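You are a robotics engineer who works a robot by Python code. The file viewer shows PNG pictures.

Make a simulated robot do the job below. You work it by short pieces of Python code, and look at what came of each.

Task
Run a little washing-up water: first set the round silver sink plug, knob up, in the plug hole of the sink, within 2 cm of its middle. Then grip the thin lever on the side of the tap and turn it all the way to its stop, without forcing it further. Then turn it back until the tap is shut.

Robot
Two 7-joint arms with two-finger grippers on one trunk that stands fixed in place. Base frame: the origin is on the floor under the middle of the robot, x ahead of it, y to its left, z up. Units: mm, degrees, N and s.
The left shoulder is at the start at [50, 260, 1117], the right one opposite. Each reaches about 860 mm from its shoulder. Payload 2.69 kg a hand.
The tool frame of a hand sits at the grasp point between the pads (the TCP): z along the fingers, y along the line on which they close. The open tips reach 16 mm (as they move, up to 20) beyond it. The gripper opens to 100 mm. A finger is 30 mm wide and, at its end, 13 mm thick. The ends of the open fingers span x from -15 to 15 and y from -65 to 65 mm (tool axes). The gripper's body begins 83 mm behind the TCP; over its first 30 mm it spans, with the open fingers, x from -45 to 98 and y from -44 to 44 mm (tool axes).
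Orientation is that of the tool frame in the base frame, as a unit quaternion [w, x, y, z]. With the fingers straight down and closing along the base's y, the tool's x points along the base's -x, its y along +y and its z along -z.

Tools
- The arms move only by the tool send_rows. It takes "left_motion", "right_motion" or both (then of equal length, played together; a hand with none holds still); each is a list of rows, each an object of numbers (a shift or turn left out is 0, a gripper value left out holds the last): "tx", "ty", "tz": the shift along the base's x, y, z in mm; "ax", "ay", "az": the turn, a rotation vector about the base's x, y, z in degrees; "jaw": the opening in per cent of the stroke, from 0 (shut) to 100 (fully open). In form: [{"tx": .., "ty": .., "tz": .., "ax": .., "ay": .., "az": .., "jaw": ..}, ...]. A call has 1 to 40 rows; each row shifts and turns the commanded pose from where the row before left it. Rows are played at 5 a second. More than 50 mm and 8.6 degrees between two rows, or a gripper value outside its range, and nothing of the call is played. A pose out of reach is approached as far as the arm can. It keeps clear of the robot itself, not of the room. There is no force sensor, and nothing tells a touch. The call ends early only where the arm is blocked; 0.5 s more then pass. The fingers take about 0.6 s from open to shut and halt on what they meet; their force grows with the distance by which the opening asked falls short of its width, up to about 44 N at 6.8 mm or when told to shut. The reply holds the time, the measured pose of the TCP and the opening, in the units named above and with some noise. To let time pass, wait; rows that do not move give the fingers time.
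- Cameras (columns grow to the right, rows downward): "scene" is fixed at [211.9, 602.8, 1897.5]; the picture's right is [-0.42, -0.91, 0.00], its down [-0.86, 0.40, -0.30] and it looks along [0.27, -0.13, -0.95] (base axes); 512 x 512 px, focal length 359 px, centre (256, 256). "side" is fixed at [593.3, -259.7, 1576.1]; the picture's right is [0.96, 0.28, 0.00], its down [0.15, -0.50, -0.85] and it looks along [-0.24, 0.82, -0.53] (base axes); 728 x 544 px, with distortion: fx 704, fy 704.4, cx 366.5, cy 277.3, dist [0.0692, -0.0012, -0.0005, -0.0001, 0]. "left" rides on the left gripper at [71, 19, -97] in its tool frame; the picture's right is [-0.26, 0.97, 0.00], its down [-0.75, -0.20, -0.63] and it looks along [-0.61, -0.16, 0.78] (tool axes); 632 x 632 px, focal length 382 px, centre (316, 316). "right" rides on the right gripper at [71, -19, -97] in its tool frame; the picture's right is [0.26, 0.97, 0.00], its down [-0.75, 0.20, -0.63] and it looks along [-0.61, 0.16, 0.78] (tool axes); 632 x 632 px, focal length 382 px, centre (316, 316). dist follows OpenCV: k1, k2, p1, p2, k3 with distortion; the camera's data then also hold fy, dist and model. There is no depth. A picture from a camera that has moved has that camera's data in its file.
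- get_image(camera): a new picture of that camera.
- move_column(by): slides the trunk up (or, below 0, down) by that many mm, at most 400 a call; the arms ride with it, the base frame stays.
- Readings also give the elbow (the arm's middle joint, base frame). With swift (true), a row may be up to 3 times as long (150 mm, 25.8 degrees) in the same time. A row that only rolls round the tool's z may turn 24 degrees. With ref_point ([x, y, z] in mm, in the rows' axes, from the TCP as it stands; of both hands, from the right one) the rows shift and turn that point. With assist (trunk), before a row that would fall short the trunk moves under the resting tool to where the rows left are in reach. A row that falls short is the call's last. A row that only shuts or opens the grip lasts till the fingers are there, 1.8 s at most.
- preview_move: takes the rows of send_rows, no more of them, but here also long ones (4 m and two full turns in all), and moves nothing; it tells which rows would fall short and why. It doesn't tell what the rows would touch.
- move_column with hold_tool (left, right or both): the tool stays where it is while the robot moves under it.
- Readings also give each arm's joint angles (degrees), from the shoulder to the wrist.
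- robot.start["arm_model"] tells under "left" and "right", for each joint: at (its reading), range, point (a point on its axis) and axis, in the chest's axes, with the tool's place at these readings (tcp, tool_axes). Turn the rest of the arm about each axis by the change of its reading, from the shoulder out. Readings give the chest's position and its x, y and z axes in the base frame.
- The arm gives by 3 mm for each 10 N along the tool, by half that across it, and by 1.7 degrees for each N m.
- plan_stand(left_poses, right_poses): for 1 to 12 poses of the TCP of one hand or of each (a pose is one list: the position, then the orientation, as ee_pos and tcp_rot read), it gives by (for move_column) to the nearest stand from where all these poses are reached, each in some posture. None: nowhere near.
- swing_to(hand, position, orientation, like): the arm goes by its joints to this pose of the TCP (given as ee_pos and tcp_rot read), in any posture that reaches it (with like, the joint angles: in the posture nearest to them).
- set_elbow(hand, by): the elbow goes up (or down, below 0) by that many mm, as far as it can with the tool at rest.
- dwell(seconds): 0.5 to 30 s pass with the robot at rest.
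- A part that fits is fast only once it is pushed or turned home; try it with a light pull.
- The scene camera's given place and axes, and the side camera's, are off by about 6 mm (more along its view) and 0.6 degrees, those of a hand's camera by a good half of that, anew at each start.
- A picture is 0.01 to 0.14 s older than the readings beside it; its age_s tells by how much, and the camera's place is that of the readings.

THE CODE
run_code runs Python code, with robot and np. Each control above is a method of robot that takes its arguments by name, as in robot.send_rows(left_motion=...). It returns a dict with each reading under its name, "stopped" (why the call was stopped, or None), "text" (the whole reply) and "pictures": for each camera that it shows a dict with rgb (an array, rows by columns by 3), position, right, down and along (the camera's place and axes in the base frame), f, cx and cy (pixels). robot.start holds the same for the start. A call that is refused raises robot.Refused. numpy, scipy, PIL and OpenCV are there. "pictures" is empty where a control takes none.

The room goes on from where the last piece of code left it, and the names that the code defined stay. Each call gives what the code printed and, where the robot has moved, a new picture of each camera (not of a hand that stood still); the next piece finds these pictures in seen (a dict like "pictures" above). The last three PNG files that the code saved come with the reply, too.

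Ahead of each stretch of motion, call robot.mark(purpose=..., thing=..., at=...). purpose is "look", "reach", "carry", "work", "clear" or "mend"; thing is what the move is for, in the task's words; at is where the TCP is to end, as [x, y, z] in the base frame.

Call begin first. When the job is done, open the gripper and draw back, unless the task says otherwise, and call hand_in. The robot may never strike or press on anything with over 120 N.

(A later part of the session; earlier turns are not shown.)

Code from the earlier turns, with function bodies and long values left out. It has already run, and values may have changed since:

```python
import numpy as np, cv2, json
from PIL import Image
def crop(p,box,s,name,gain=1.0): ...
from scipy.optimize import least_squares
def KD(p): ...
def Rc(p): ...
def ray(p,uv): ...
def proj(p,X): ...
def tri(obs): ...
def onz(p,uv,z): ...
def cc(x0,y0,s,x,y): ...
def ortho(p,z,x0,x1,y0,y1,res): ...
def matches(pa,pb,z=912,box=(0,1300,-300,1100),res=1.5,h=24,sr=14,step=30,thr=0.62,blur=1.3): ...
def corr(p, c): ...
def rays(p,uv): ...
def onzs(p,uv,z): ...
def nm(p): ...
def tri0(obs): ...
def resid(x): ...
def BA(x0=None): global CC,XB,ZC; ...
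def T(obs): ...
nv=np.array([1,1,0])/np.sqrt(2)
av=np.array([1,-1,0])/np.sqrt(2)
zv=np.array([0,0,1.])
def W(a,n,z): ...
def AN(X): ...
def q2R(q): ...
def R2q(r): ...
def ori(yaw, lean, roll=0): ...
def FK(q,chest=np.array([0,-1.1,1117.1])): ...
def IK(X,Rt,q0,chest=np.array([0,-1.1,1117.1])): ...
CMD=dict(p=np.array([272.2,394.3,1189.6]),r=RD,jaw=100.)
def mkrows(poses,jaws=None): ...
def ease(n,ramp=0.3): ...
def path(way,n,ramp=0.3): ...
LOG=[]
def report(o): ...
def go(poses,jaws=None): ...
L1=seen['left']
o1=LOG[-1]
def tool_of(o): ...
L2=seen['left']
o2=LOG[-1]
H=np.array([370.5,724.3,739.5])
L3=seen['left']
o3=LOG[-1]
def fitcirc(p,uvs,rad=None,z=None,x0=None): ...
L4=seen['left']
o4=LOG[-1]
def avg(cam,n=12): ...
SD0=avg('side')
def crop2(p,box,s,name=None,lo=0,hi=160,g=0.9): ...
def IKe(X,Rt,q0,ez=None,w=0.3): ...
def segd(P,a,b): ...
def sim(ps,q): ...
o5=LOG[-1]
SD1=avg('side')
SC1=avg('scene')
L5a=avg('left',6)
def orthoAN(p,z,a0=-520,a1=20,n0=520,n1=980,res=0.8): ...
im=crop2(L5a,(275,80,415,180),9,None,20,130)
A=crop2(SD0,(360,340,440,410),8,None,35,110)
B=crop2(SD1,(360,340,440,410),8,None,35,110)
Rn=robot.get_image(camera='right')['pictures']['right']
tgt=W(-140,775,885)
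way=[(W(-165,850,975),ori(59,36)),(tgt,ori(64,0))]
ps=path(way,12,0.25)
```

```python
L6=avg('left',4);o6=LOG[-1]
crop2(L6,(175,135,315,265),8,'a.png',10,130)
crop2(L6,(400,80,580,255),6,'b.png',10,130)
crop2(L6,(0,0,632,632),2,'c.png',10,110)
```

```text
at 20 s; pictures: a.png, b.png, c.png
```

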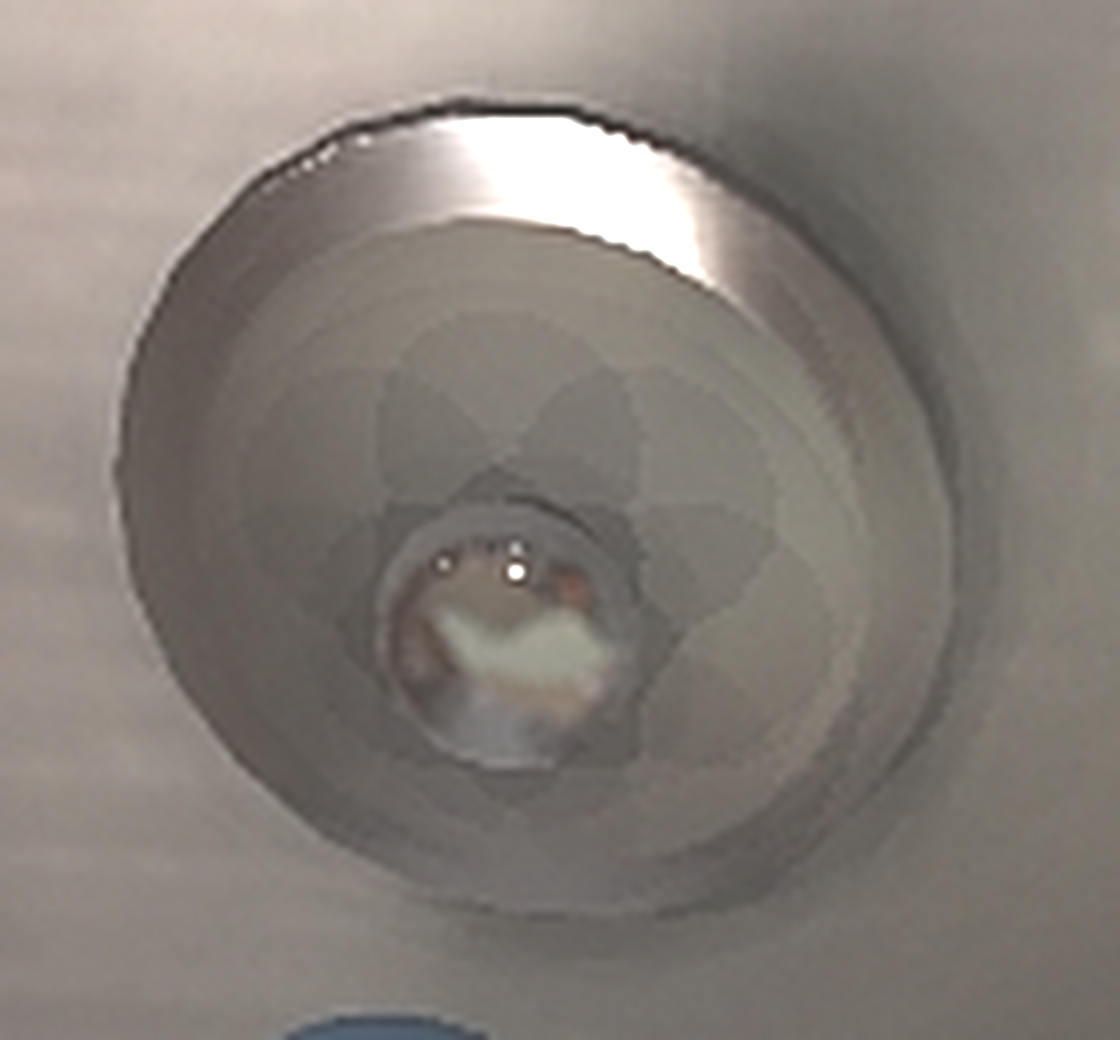

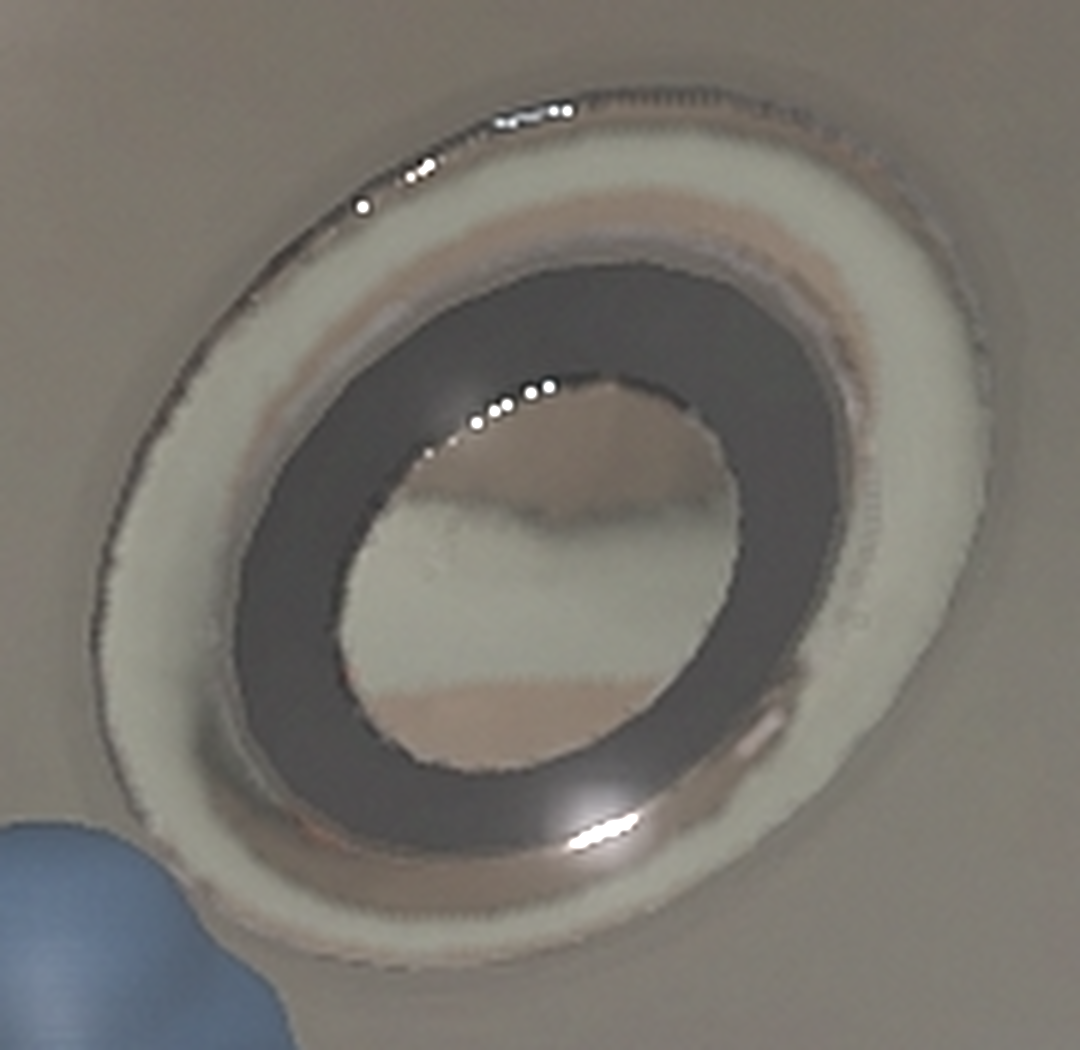

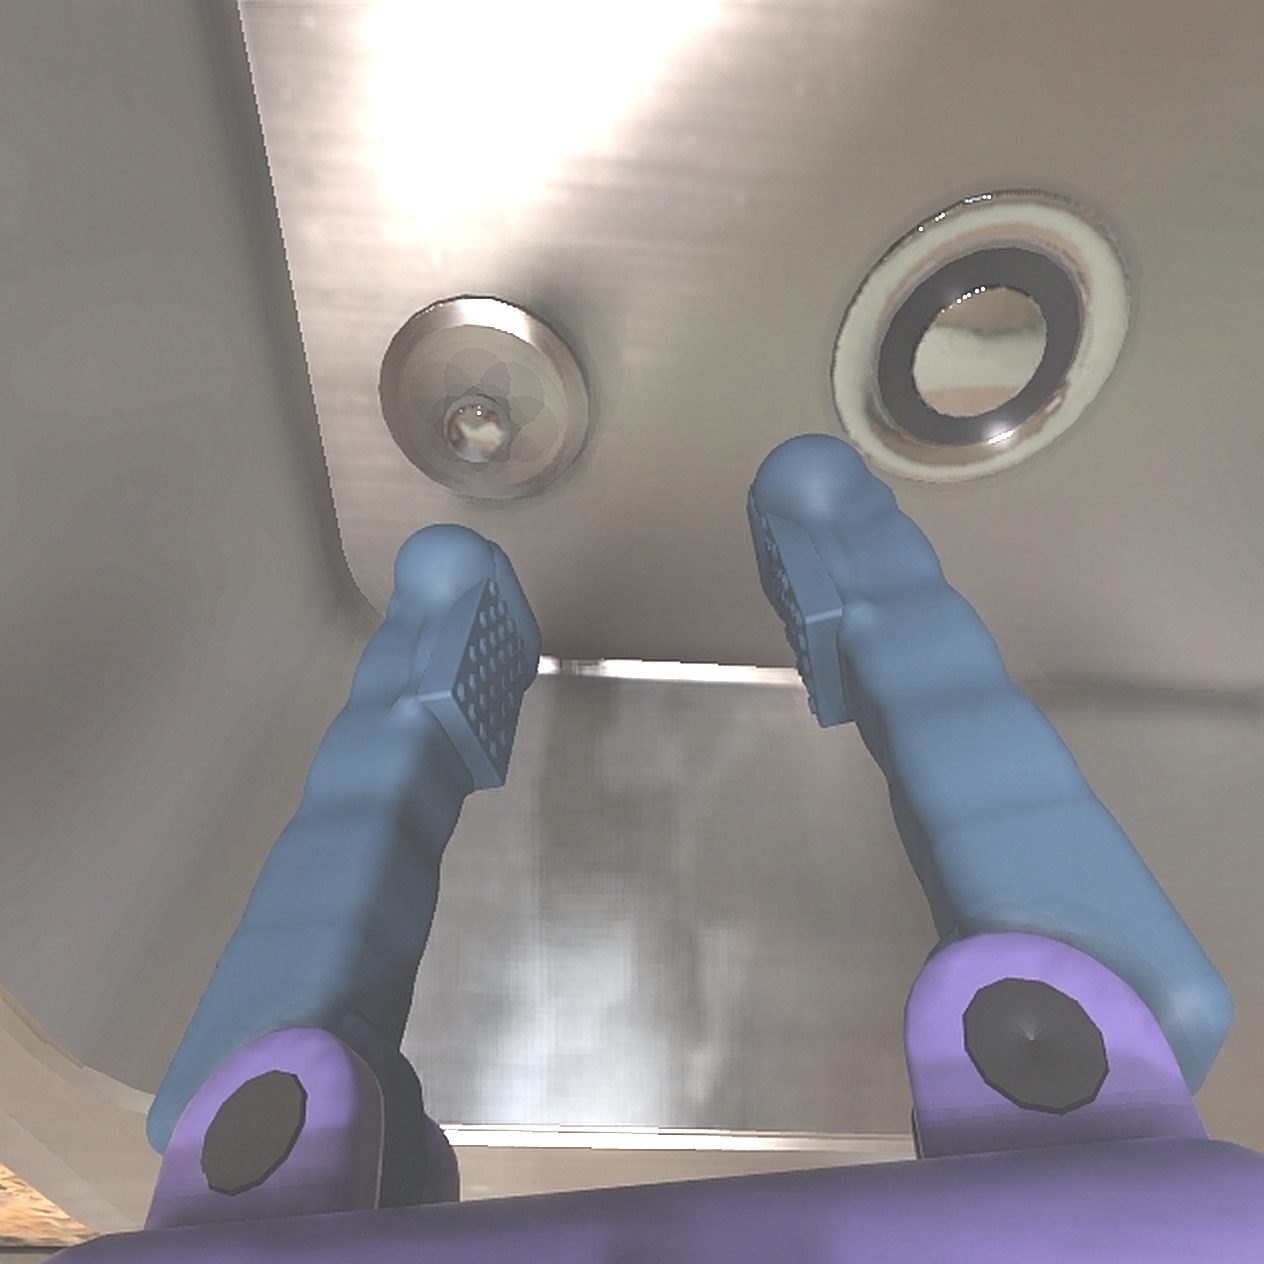

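```python
rim6=[cc(175,135,8,*u) for u in [(520,114),(380,132),(250,198),(150,330),(118,470),(160,650),(290,815),(450,900),(620,915),(800,855),(920,715),(953,560),(905,385),(790,235),(660,148)]]
ring6=[cc(400,80,6,*u) for u in [(670,86),(500,112),(350,205),(205,345),(112,530),(90,650),(125,800),(270,945),(420,970),(620,925),(830,775),(965,570),(992,430),(945,240),(830,125)]]
for lab,c in (('raw',np.zeros(6)),('half',CC['left']/2),('fit',CC['left'])):
    Lq=corr(L6,c)
    a,e=fitcirc(Lq,ring6,rad=43.9,x0=[370,724,743]);print(lab,'ring',a,AN(a),np.abs(e).max())
    a,e=fitcirc(Lq,rim6,rad=33.4,x0=[480,620,745]);print('   plug',a,AN(a),np.abs(e).max())
    k=onz(Lq,cc(175,135,8,505,636),a[2]+16.8);print('   knob',k.round(1),AN(k))
    print('   wall foot',[AN(onz(Lq,np.array(u)/2,744)) for u in [(243,10),(300,330),(340,540)]])
# knob relative to the hand in the earlier grip
for nme,Lp,o_ in (('L2',L2,o2),('L3',L3,o3),('L4',L4,o4)):
    p,r=tool_of(o_);print(nme,proj(Lp,p),proj(Lp,p+r.apply([0,0,8])))
A=crop2(L2,(220,170,420,350),4,None,10,130);B=crop2(L4,(220,170,420,350),4,None,10,130)
Image.fromarray(np.hstack([A,B])).save('a.png')
```

```text
raw ring [373.9 720.7 746.9] [-245.2  774.   746.9] 0.7
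   plug [501.5 635.  744.2] [-94.4 803.6 744.2] 0.4
   knob [501.3 634.6 761. ] [-94.3 803.3 761. ]
   wall foot [array([-40.9, 707.6, 744. ]), array([-39.6, 783.1, 744. ]), array([-39.3, 858.1, 744. ])]
half ring [371.4 720.3 747.2] [-246.7  771.9  747.2] 0.7
   plug [499.1 634.7 743.8] [-95.9 801.7 743.8] 0.4
   knob [499.  634.4 760.6] [-95.7 801.4 760.6]
   wall foot [array([-42.5, 705.7, 744. ]), array([-41.3, 781.1, 744. ]), array([-41.1, 855.8, 744. ])]
fit ring [368.9 719.8 747.5] [-248.1  769.8  747.5] 0.7
   plug [496.7 634.5 743.4] [-97.4 799.9 743.4] 0.4
   knob [496.6 634.1 760.2] [-97.2 799.5 760.2]
   wall foot [array([-44.1, 703.8, 744. ]), array([-43.1, 779. , 744. ]), array([-42.9, 853.6, 744. ])]
L2 [314.87453085 304.01807735] [314.9765051  289.28849257]
L3 [314.17067303 302.611453  ] [314.29246347 288.21366573]
L4 [315.84427715 301.21667674] [315.88741429 286.84983358]
at 20 s; pictures: a.png
```

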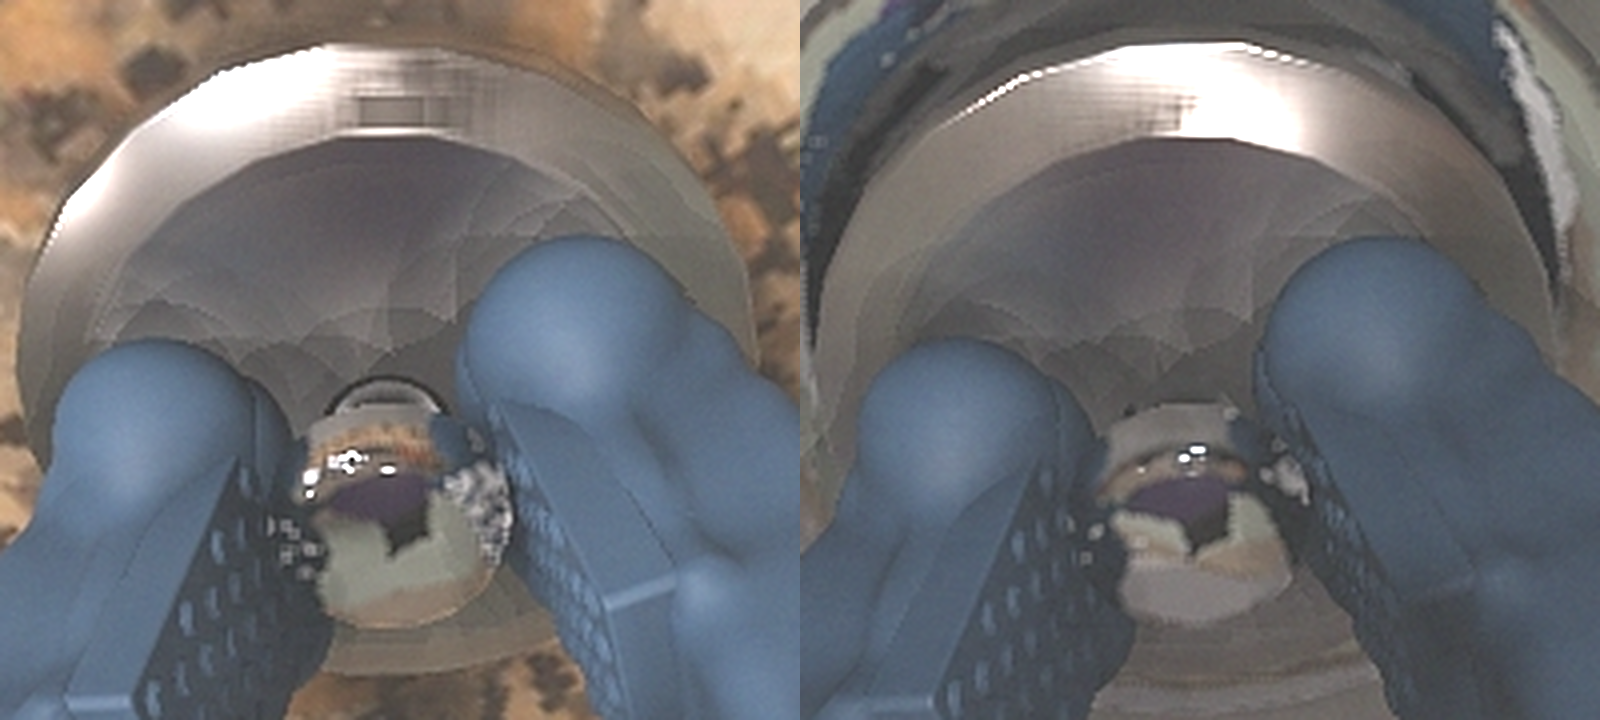

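```python
CH=np.array(o6['chest position'])
K6=W(-95.2,802.3,761)
way=[(W(-103,798,835),ori(64,0)),(np.r_[K6[:2],800],ori(64,0)),(np.r_[K6[:2],770],ori(64,0)),(np.r_[K6[:2],790]-5*av,ori(64,0)),(np.r_[H[:2],790],ori(66,0)),(np.r_[H[:2],768],ori(66,0))]
ps=path(way,14,0.1)
sim(ps,o6['left_joint angles'])
print()
q,e=IKe(CMD['p'],CMD['r'],np.array(o6['left_joint angles']),1085);print(q.round(),e)
sim(ps,q)
```

```text
[-133.  779.  879.] hand 120 fore 113 elb [-279.  504. 1010.] [  38.   64.  -14.   68. -120.  105. -130.] 0.0
[-116.  790.  861.] hand 140 fore 130 elb [-258.  509. 1003.] [  41.   60.  -17.   64. -123.  103. -131.] 0.0
[-105.  797.  840.] hand 159 fore 147 elb [-243.  512.  996.] [  43.   57.  -19.   60. -125.  101. -132.] 0.0
[-97. 801. 816.] hand 177 fore 163 elb [-232.  512.  989.] [  43.   55.  -20.   56. -127.   98. -133.] 0.0
[-95. 802. 788.] hand 194 fore 180 elb [-226.  510.  981.] [  42.   53.  -21.   54. -127.   94. -134.] 0.0
[-96. 802. 774.] hand 203 fore 188 elb [-224.  508.  976.] [  42.   53.  -21.   52. -128.   93. -135.] 0.0
[-106.  802.  790.] hand 185 fore 172 elb [-234.  508.  982.] [  41.   55.  -20.   54. -126.   94. -134.] 0.0
[-129.  798.  790.] hand 167 fore 158 elb [-253.  503.  984.] [  37.   57.  -18.   56. -124.   94. -135.] 0.0
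[-162.  792.  790.] hand 144 fore 140 elb [-280.  494.  988.] [  31.   61.  -15.   59. -121.   93. -136.] 0.0
[-198.  785.  790.] hand 125 fore 124 elb [-306.  483.  996.] [  24.   65.  -11.   61. -117.   91. -137.] 0.0
[-228.  779.  790.] hand 116 fore 116 elb [-327.  474. 1006.] [  16.   69.   -6.   62. -113.   89. -138.] 0.0
[-247.  775.  790.] hand 115 fore 115 elb [-339.  468. 1012.] [  11.   71.   -3.   62. -111.   88. -139.] 0.0
[-250.  774.  780.] hand 125 fore 125 elb [-338.  467. 1009.] [  10.   70.   -3.   61. -111.   87. -140.] 0.0
[-250.  774.  768.] hand 137 fore 137 elb [-336.  466. 1003.] [  11.   69.   -4.   60. -112.   86. -140.] 0.0

[  62.   77.  -59.   70.  -97.   91. -125.] 0.00020928184676449746
[-133.  779.  879.] hand 120 fore 106 elb [-304.  508. 1080.] [  63.   75.  -59.   68.  -98.   91. -125.] 0.0
[-116.  790.  861.] hand 140 fore 120 elb [-284.  517. 1070.] [  63.   71.  -60.   64.  -99.   90. -126.] 0.0
[-105.  797.  840.] hand 159 fore 134 elb [-269.  522. 1061.] [  62.   68.  -61.   60. -100.   88. -127.] 0.0
[-97. 801. 816.] hand 177 fore 148 elb [-257.  525. 1052.] [  61.   65.  -61.   56. -101.   85. -127.] 0.0
[-95. 802. 788.] hand 194 fore 163 elb [-249.  525. 1041.] [  59.   63.  -62.   54. -101.   82. -128.] 0.0
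[-96. 802. 774.] hand 203 fore 171 elb [-246.  525. 1036.] [  58.   63.  -62.   52. -101.   80. -129.] 0.0
[-106.  802.  790.] hand 185 fore 157 elb [-256.  523. 1044.] [  58.   65.  -62.   54. -100.   82. -129.] 0.0
[-129.  798.  790.] hand 167 fore 144 elb [-274.  517. 1048.] [  56.   68.  -61.   56.  -98.   81. -130.] 0.0
[-162.  792.  790.] hand 144 fore 129 elb [-298.  508. 1057.] [  53.   73.  -61.   59.  -96.   79. -131.] 0.0
[-198.  785.  790.] hand 125 fore 118 elb [-320.  498. 1068.] [  50.   77.  -62.   61.  -92.   77. -133.] 0.0
[-228.  779.  790.] hand 116 fore 113 elb [-336.  488. 1078.] [  48.   81.  -62.   62.  -89.   75. -135.] 0.0
[-247.  775.  790.] hand 115 fore 113 elb [-345.  483. 1085.] [  46.   83.  -63.   62.  -86.   73. -137.] 0.0
[-250.  774.  780.] hand 125 fore 122 elb [-344.  484. 1082.] [  45.   83.  -63.   61.  -86.   72. -137.] 0.0
[-250.  774.  768.] hand 137 fore 133 elb [-341.  485. 1078.] [  44.   82.  -64.   60.  -86.   71. -138.] 0.0
at 20 s; pictures: none, as the robot has not moved
```

```python
tgt=np.r_[K6[:2],803]
robot.mark(purpose='mend',thing='sink plug',at=tgt.tolist())
o=robot.set_elbow(hand='left',by=60);report(o)
if o['left_elbow'][2]>1055 and not o['stopped']:
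    ps=path([(W(-106,796,842),ori(64,0)),(tgt,ori(64,0))],8,0.3)
    o=go(ps,[None]*2+list(np.linspace(41,36,6)))
```

```text
t 20.8 stopped None pos [449.6 648.3 884.9] AN [-140.5  776.3  884.9] err(a,n,z) [-0.5  1.3 -0.1] rot err [0.03 0.11 0.27] gap 42.1
  q [53.8, 75.2, -46.6, 69.6, -101.2, 94.4, -125.2] elbow [-308.7  505.2 1069.2] chest [0.7, 1.4, 1114.9]
t 22.9 stopped None pos [500.  635.5 802.2] AN [-95.8 802.9 802.2] err(a,n,z) [-0.6  0.6 -0.8] rot err [0.3  0.28 0.17] gap 35.8
  q [54.2, 62.5, -49.6, 54.9, -107.6, 87.2, -128.6] elbow [-251.4  523.2 1028.3] chest [0.6, 1.4, 1115.1]
at 23 s; pictures: scene, left, side
```

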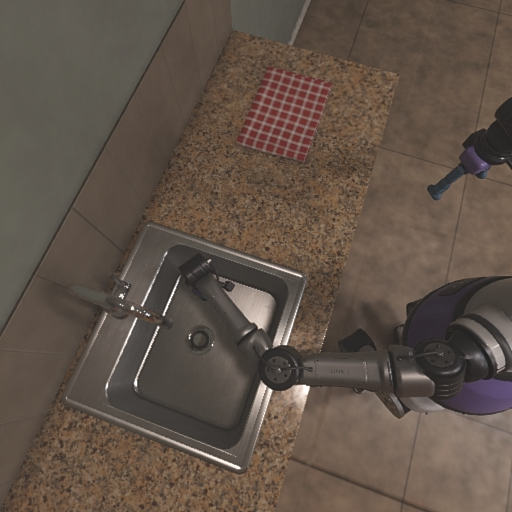

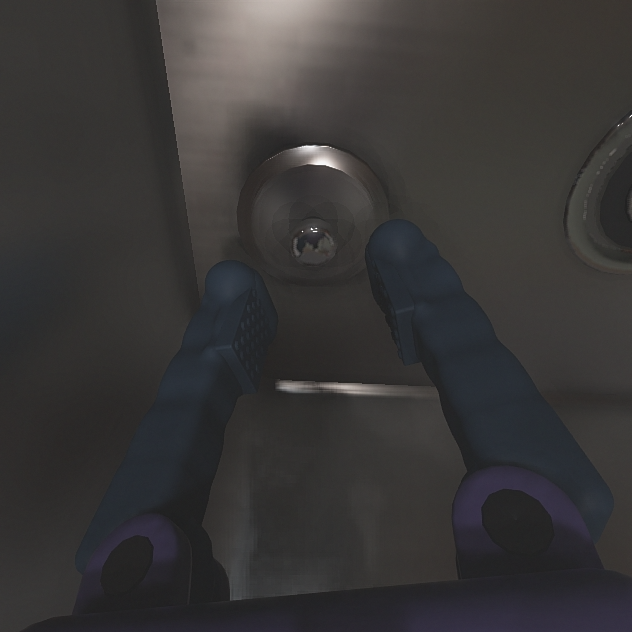

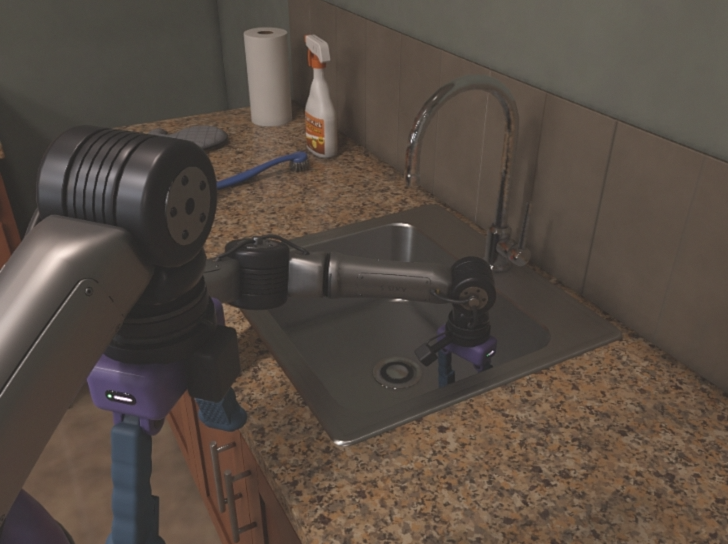

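```python
def avgp(cam,n=8):
    rs=[robot.get_image(camera=cam) for _ in range(n)]
    ims=[r['pictures'][cam] for r in rs]
    p=dict(ims[-1]);p['rgb']=np.mean([i['rgb'].astype(np.float32) for i in ims],0)
    for k in ('position','right','down','along'): p[k]=np.mean([i[k] for i in ims],0)
    if 'left_ee_pos' in rs[0]:
        E=np.array([r['left_ee_pos'] for r in rs]);p['tcp']=E.mean(0);p['tcp_sd']=E.std(0)
    p['pos_sd']=np.std([i['position'] for i in ims],0)
    return p
L7=avgp('left');print(L7.get('tcp'),L7.get('tcp_sd'),L7['pos_sd'])
crop2(L7,(225,130,405,300),6,'a.png',10,110)
```

```text
None None [5.68434189e-14 1.13686838e-13 1.13686838e-13]
at 23 s; pictures: a.png
```

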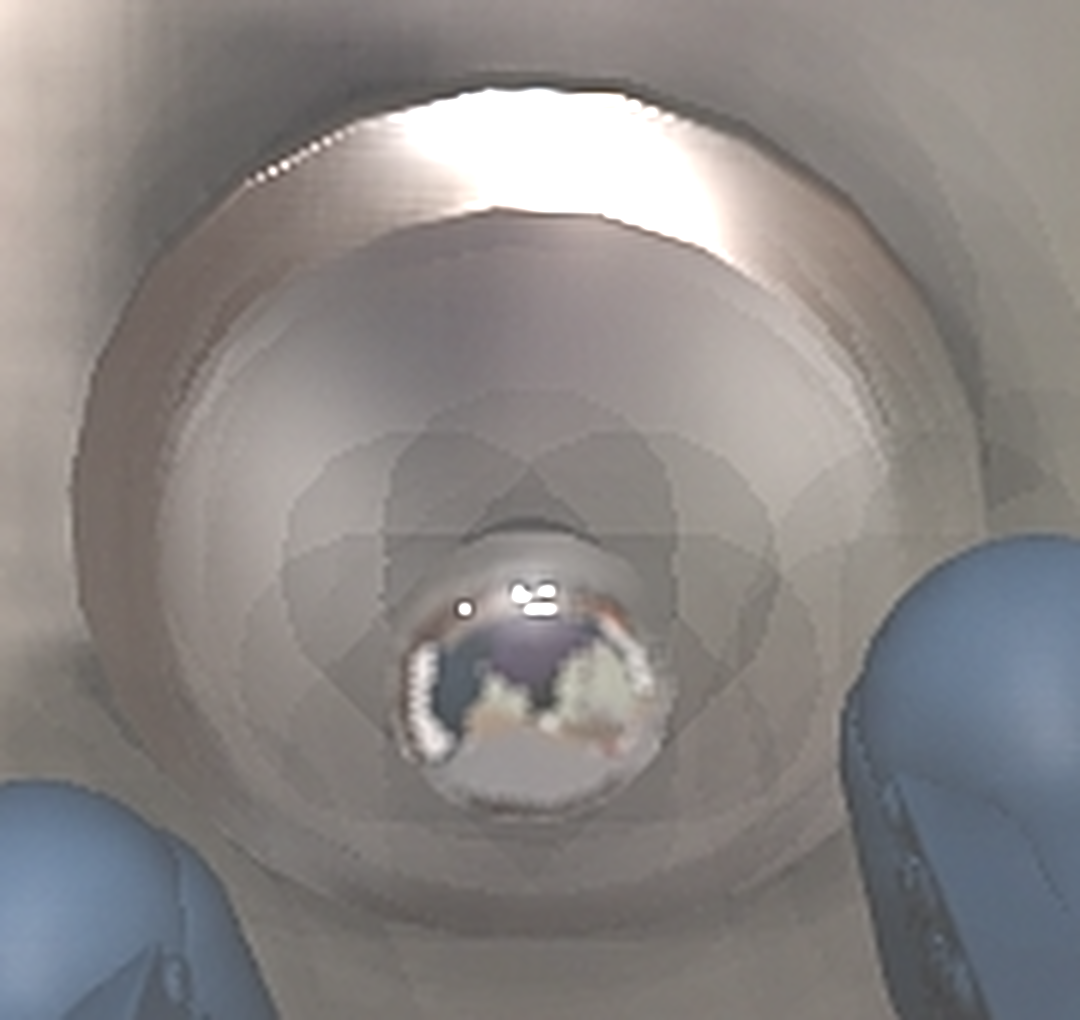

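```python
o7=LOG[-1]
rim7=[cc(225,130,6,*u) for u in [(530,87),(385,115),(250,182),(150,270),(95,370),(72,490),(90,640),(160,775),(290,885),(530,932),(760,890),(660,108),(790,165),(900,268),(975,420)]]
print(fitcirc(L7,rim7,rad=33.4,x0=[500,635,745]),o7['left_ee_pos'],L7['position'])
# joint estimate of the radius from the two views
def f(x): return np.r_[np.linalg.norm(onzs(L6,rim6,x[2])[:,:2]-x[:2],axis=1)-x[3],np.linalg.norm(onzs(L7,rim7,x[2])[:,:2]-x[:2]-x[4:6],axis=1)-x[3]]
s=least_squares(f,[500,635,745,33,0,0]);print(s.x.round(1))
rim1=[cc(230,120,6,*u) for u in [(500,112),(104,500),(918,520),(240,205),(780,200),(500,890),(200,770),(830,730)]]
print('L1',fitcirc(L1,rim1,rad=33.4,x0=[560,376,913]),o1['left_ee_pos'])
# fingertip balls in the tool frame, from their outlines
def tool_cam():
    al=np.array([-0.6095,-0.1630,0.7760]);ri=np.array([-0.258,0.966,0]);dn=np.cross(al,ri)
    return dict(position=np.array([71.5,19,-97.]),right=ri,down=dn,along=al,f=382.1,cx=316.,cy=316.)
TC=tool_cam()
for nme,ul,rl,ur,rr in (('gap16',(220+158/4,170+440/4),102/4,(220+583/4,170+350/4),116/4),('gap47',(160+166/3,190+297/3),76/3,(160+768/3,190+163/3),88/3)):
    _,d1=ray(TC,ul);_,d2=ray(TC,ur)
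    for xx in (7,8,9):
        a=TC['position']+d1*(xx-71.5)/d1[0];b=TC['position']+d2*(xx-71.5)/d2[0]
        print(nme,xx,a.round(1),b.round(1),'r',round(rl/382*np.linalg.norm(a-TC['position']),1))
```

```text
(array([502.2, 635.2, 745.3]), array([ 0.1, -0.3, -0.3,  0.1,  0.1, -0.1,  0. ,  0.3,  0.4, -1.1,  0.4,
       -0. ,  0.1,  0. ,  0.1])) [500.0, 635.5, 802.2] [452.1 578.8 901.4]
[500.  634.3 747.9  32.9   1.4   0. ]
L1 (array([561.6, 376.3, 913.5]), array([-0.2, -0.5,  0.2, -0.1,  0.5, -0.1,  0.8, -0.6])) [557.4, 376.1, 993.9]
gap16 7 [  7.  -18.   10.6] [ 7.  18.2  9.5] r 8.7
gap16 8 [  8.  -17.4   8.9] [ 8.  18.2  7.9] r 8.6
gap16 9 [  9.  -16.8   7.3] [ 9.  18.2  6.2] r 8.5
gap47 7 [  7.  -34.3  11.3] [ 7.  34.3 10.5] r 9.1
gap47 8 [  8.  -33.4   9.7] [ 8.  34.1  8.9] r 8.9
gap47 9 [  9.  -32.6   8. ] [ 9.  33.8  7.2] r 8.8
at 23 s; pictures: none, as the robot has not moved
```

```python
tgt=np.r_[CMD['p'][:2]+[1.8,-0.3],770.0]
robot.mark(purpose='mend',thing='sink plug',at=tgt.tolist())
ps=path([(tgt,ori(64,0))],5,0.4)
o=go(ps+[ps[-1]],[None]*5+[15])
```

```text
t 25.9 stopped None pos [502.3 636.3 770.7] AN [-94.8 805.1 770.7] err(a,n,z) [-1.   1.8  0.7] rot err [0.25 0.06 0.01] gap 16.0
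  q [52.4, 60.1, -50.3, 51.3, -107.7, 83.4, -129.9] elbow [-242.5  520.9 1018.8] chest [0.6, 1.4, 1115.1]
at 26 s; pictures: scene, left, side
```

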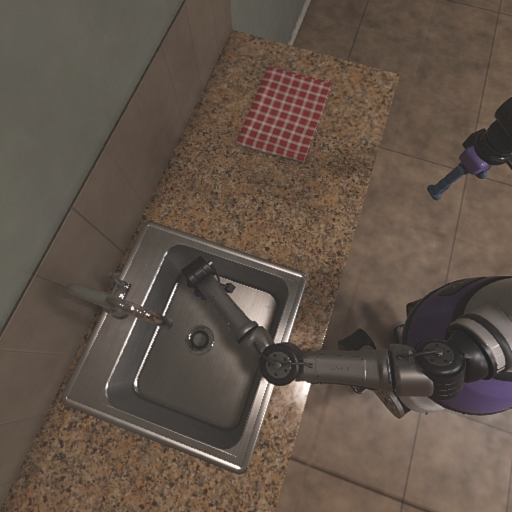

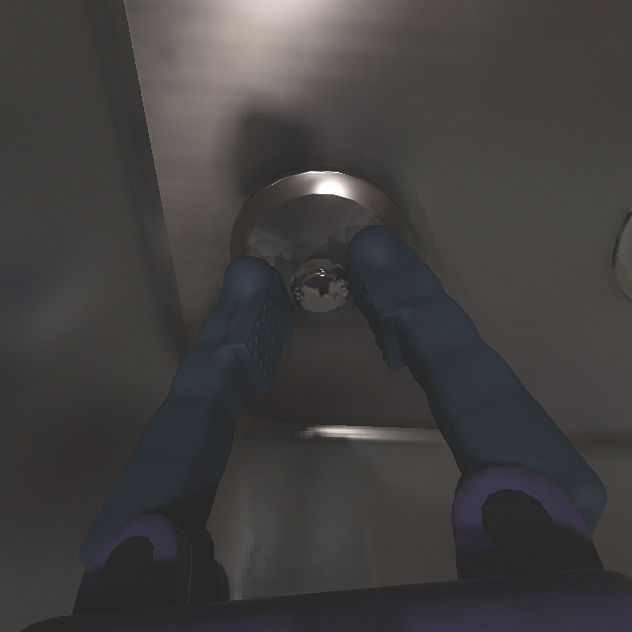

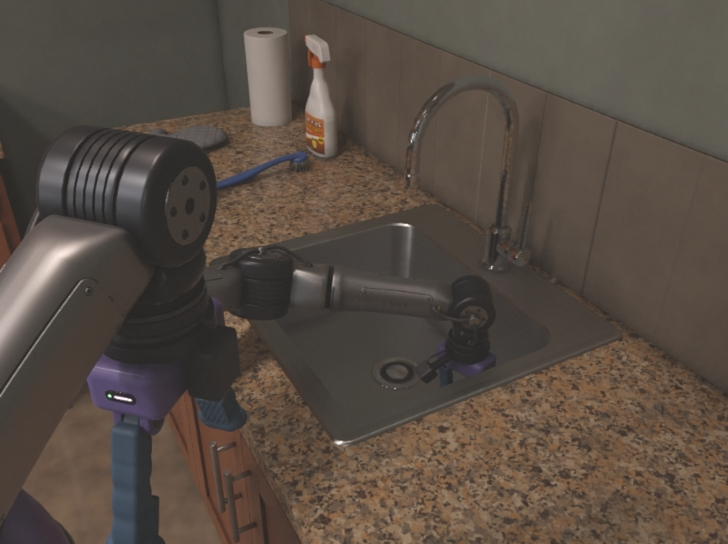

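```python
o8=LOG[-1]
r_=robot.get_image(camera='left');print(r_['text'])
L8=avgp('left',4)
A=crop2(L2,(220,160,420,400),4,None,10,130);B=crop2(L8,(220,160,420,400),4,None,5,100)
Image.fromarray(np.hstack([A,B])).save('a.png')
print(seen['left']['age_s'],np.abs(seen['left']['rgb']-L8['rgb']).mean())
```

```text
taken
0.054 2.37531
at 26 s; pictures: a.png
```

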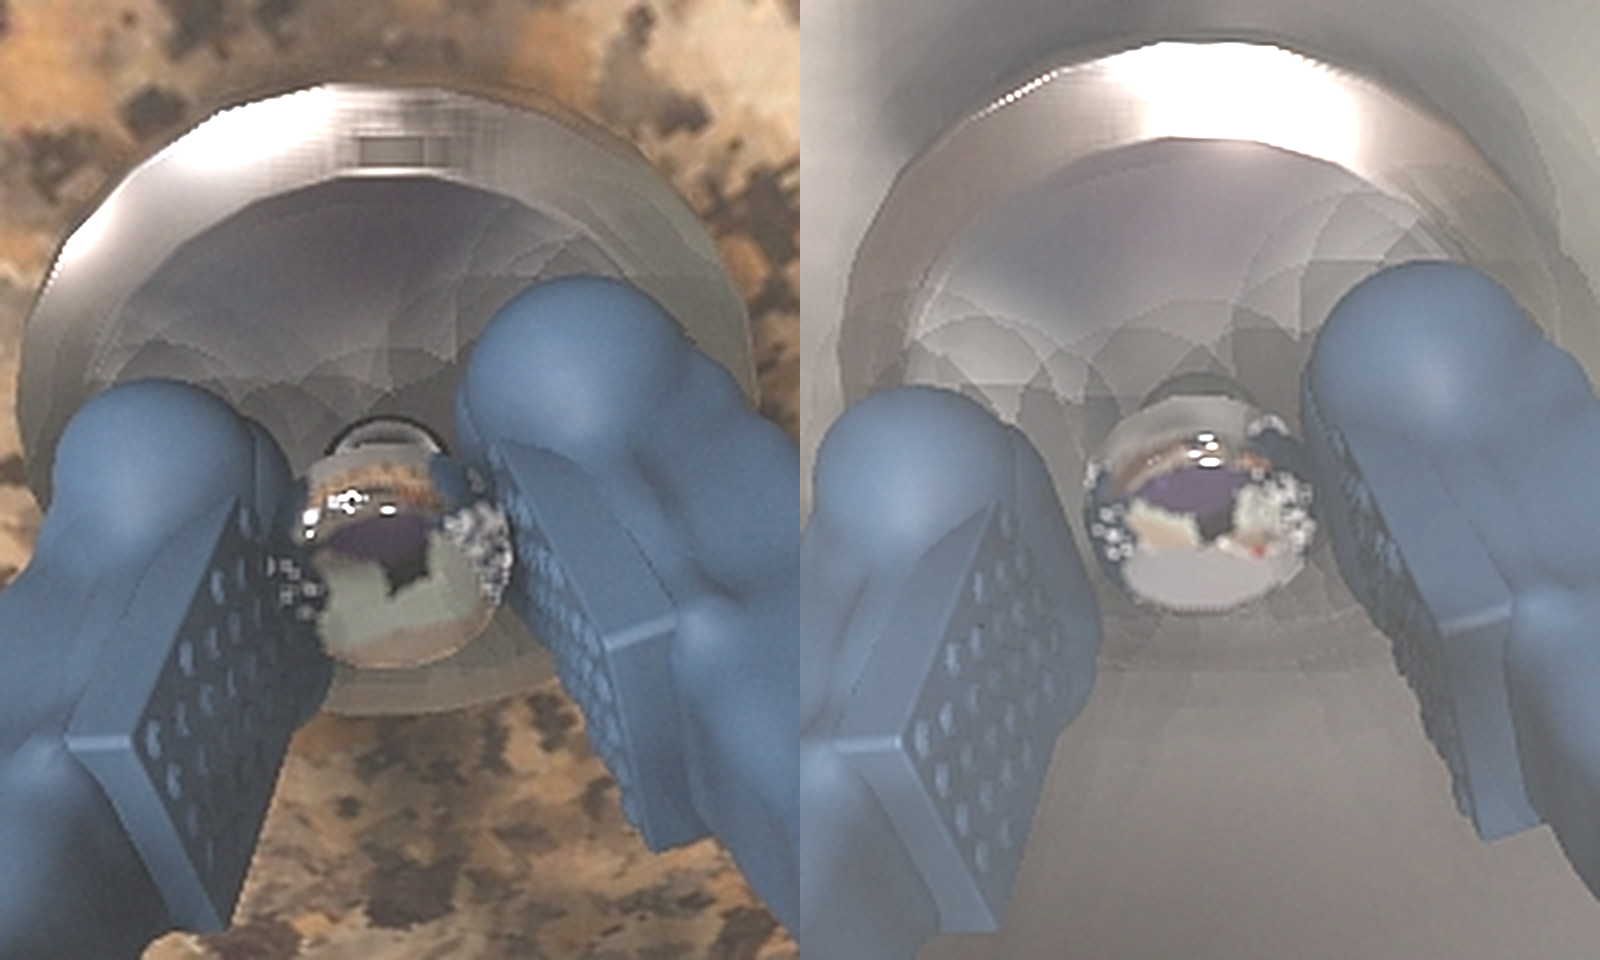

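```python
o=robot.dwell(seconds=0.5);report(o)
L8=avgp('left',4)
A=crop2(L2,(220,160,420,400),4,None,10,130);B=crop2(L8,(220,160,420,400),4,None,5,100)
Image.fromarray(np.hstack([A,B])).save('a.png')
```

```text
t 26.4 stopped None pos [502.7 636.1 769.8] AN [-94.3 805.3 769.8] err(a,n,z) [-0.6  1.9 -0.2] rot err [0.03 0.11 0.01] gap 15.5
  q [52.3, 60.1, -50.3, 51.2, -107.8, 83.4, -130.0] elbow [-242.5  520.9 1018.8] chest [0.6, 1.4, 1115.0]
at 26 s; pictures: scene, side, a.png
```

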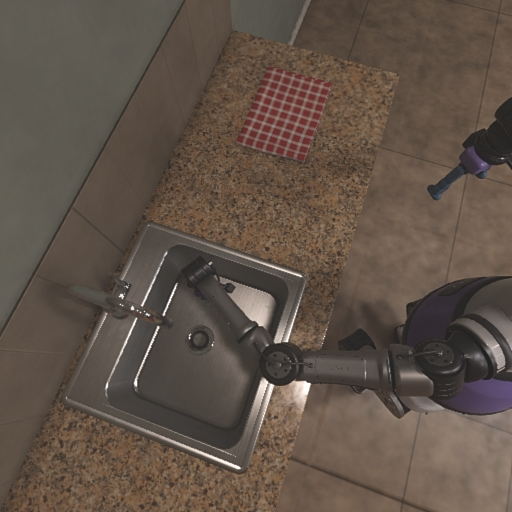

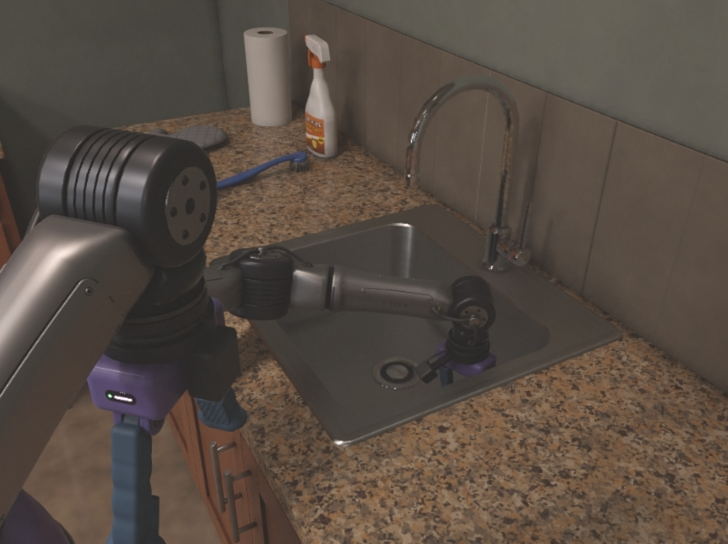

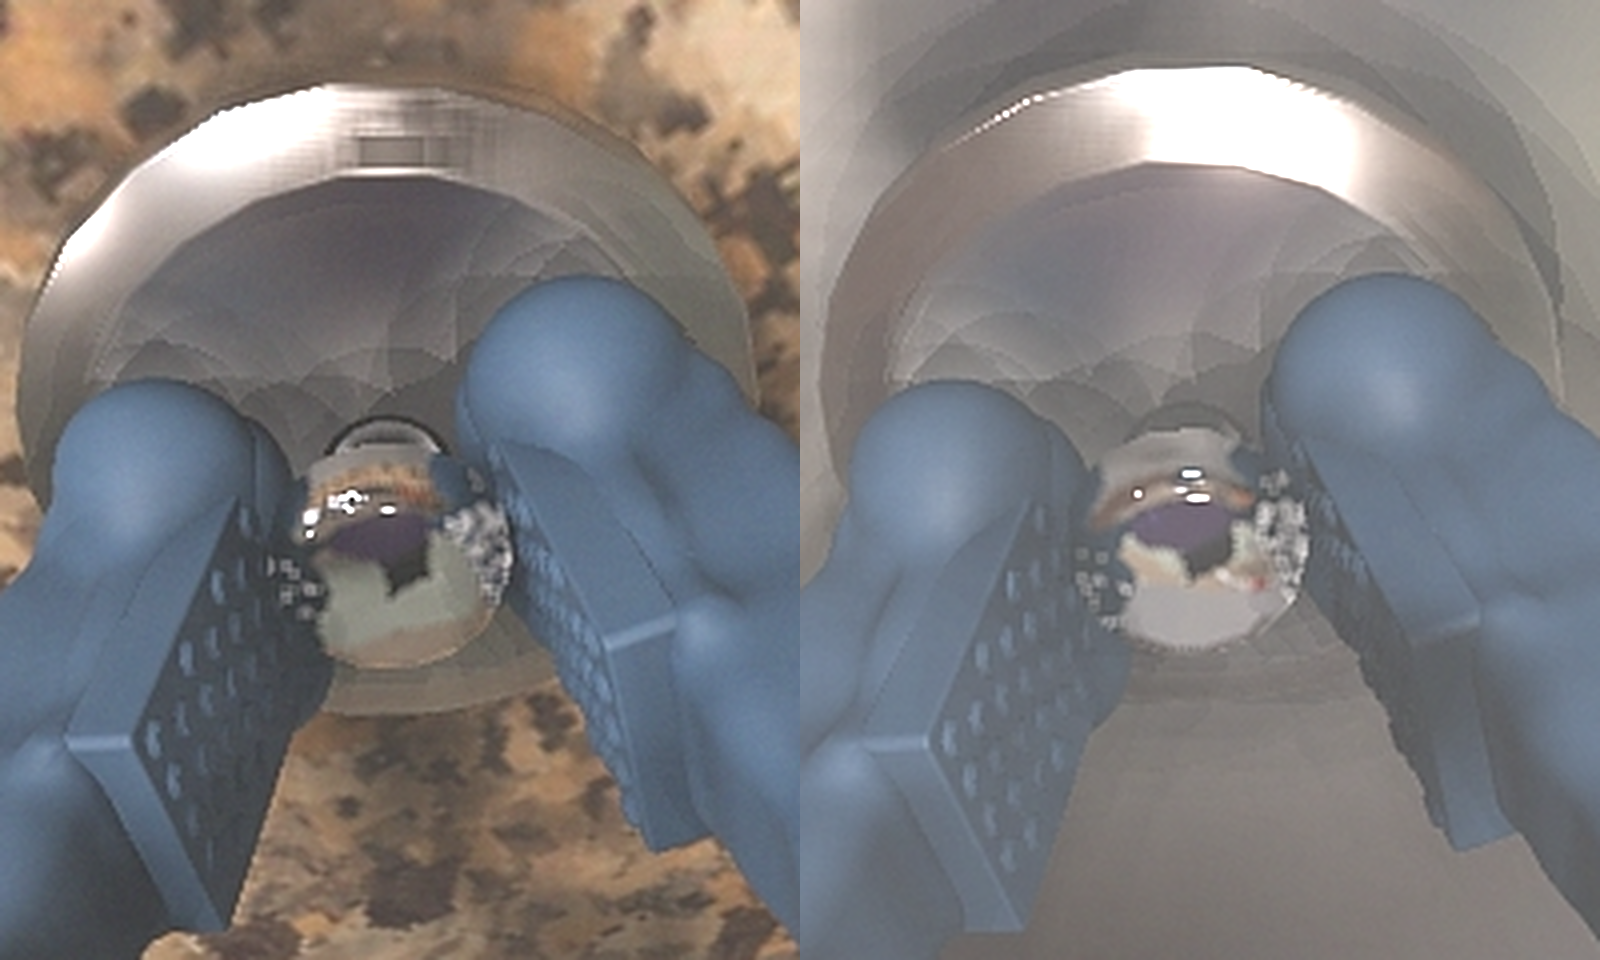

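```python
tgt=np.array([370.0,723.2,768.5])
p0=CMD['p'].copy()
way=[(p0+[0,0,17]-8*av,ori(64,0)),((p0+tgt)/2+[0,0,27],ori(65,0)),(tgt+[0,0,17]+6*av,ori(66,0)),(tgt,ori(66,0))]
ps=path(way,14,0.35)
print(robot.preview_move(left_motion=mkrows(ps))['text'])
robot.mark(purpose='mend',thing='sink plug',at=tgt.tolist())
o=go([(p0,CMD['r'])]+ps,[10]+[None]*len(ps))
L9=avgp('left',4)
crop2(L9,(185,125,445,365),4,'a.png',5,110)
```

```text
every row is in reach
t 29.9 stopped None pos [369.8 723.4 767. ] AN [-250.  773.  767.] err(a,n,z) [-0.3  0.  -1.5] rot err [0.02 0.11 0.33] gap 15.1
  q [33.6, 80.9, -49.4, 60.6, -89.1, 72.8, -137.3] elbow [-340.9  482.6 1066.5] chest [0.6, 1.4, 1115.1]
at 30 s; pictures: scene, left, side, a.png
```

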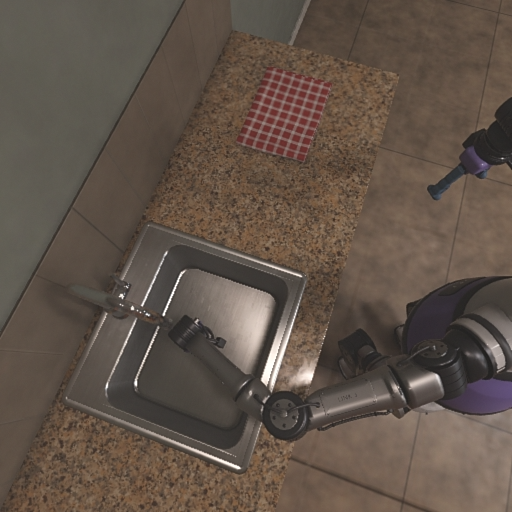

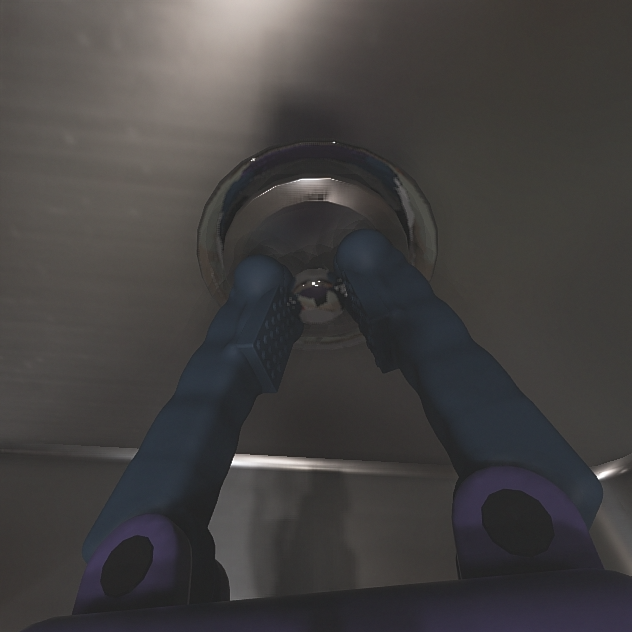

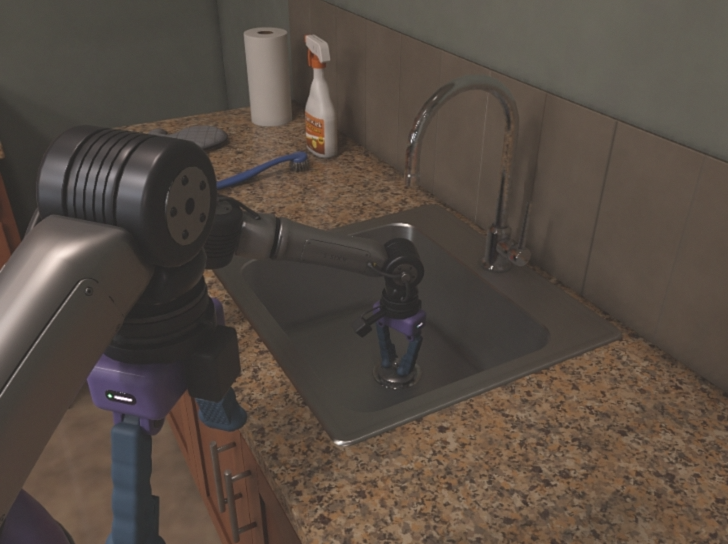

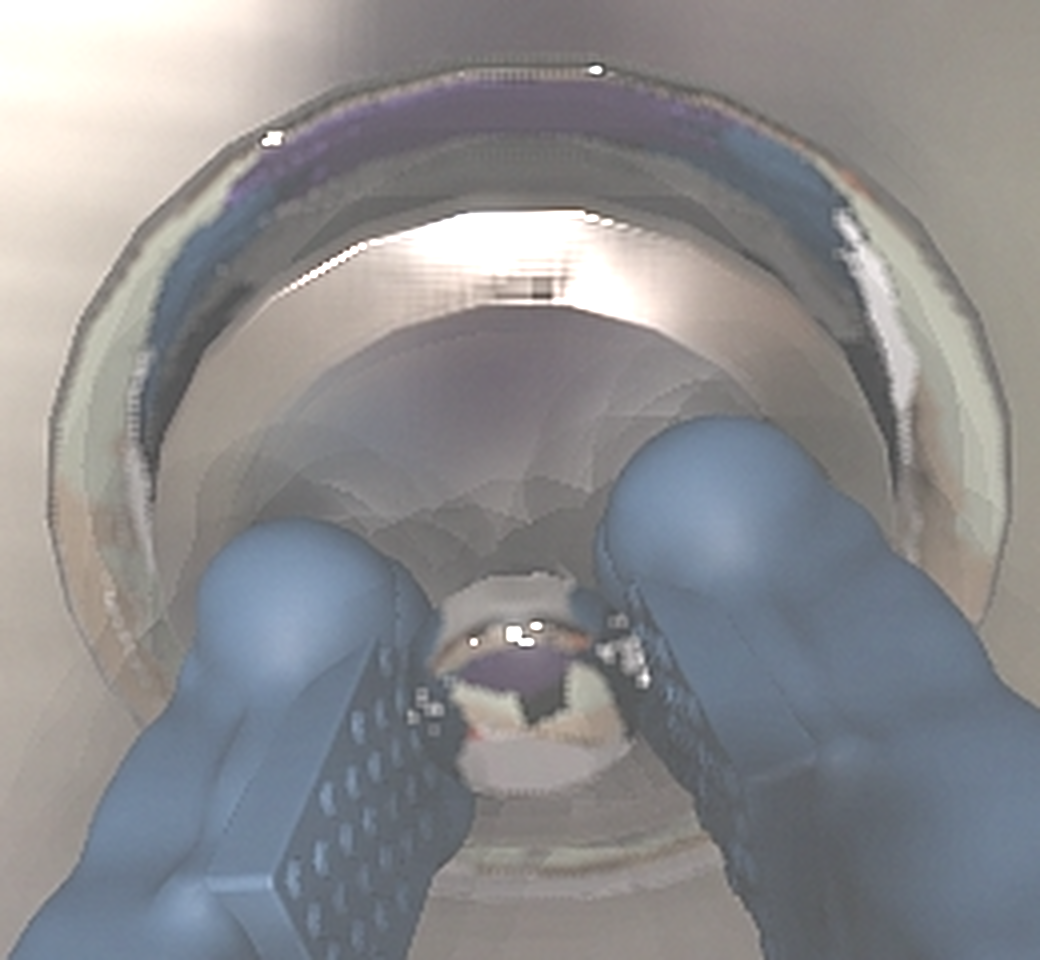

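```python
robot.mark(purpose='clear',thing='sink plug',at=CMD['p'].tolist())
here=(CMD['p'].copy(),CMD['r'])
o=go([here]*4,[18,24,32,42])
o=robot.dwell(seconds=0.5);report(o)
L10=avgp('left',4)
crop2(L10,(165,115,465,375),4,'a.png',5,110)
```

```text
t 31.5 stopped None pos [369.8 723.5 767.5] AN [-250.1  773.1  767.5] err(a,n,z) [-0.4  0.1 -1. ] rot err [0.05 0.22 0.17] gap 41.9
  q [33.6, 81.0, -49.4, 60.6, -89.1, 72.8, -137.3] elbow [-344.1  482.  1067.1] chest [0.6, 1.4, 1115.1]
t 32.1 stopped None pos [369.8 723.4 767.4] AN [-250.   773.   767.4] err(a,n,z) [-0.3  0.  -1.1] rot err [0.05 0.22 0.17] gap 41.9
  q [33.6, 81.0, -49.4, 60.6, -89.1, 72.8, -137.3] elbow [-344.1  482.  1067.1] chest [0.6, 1.4, 1115.1]
at 32 s; pictures: scene, left, side, a.png
```

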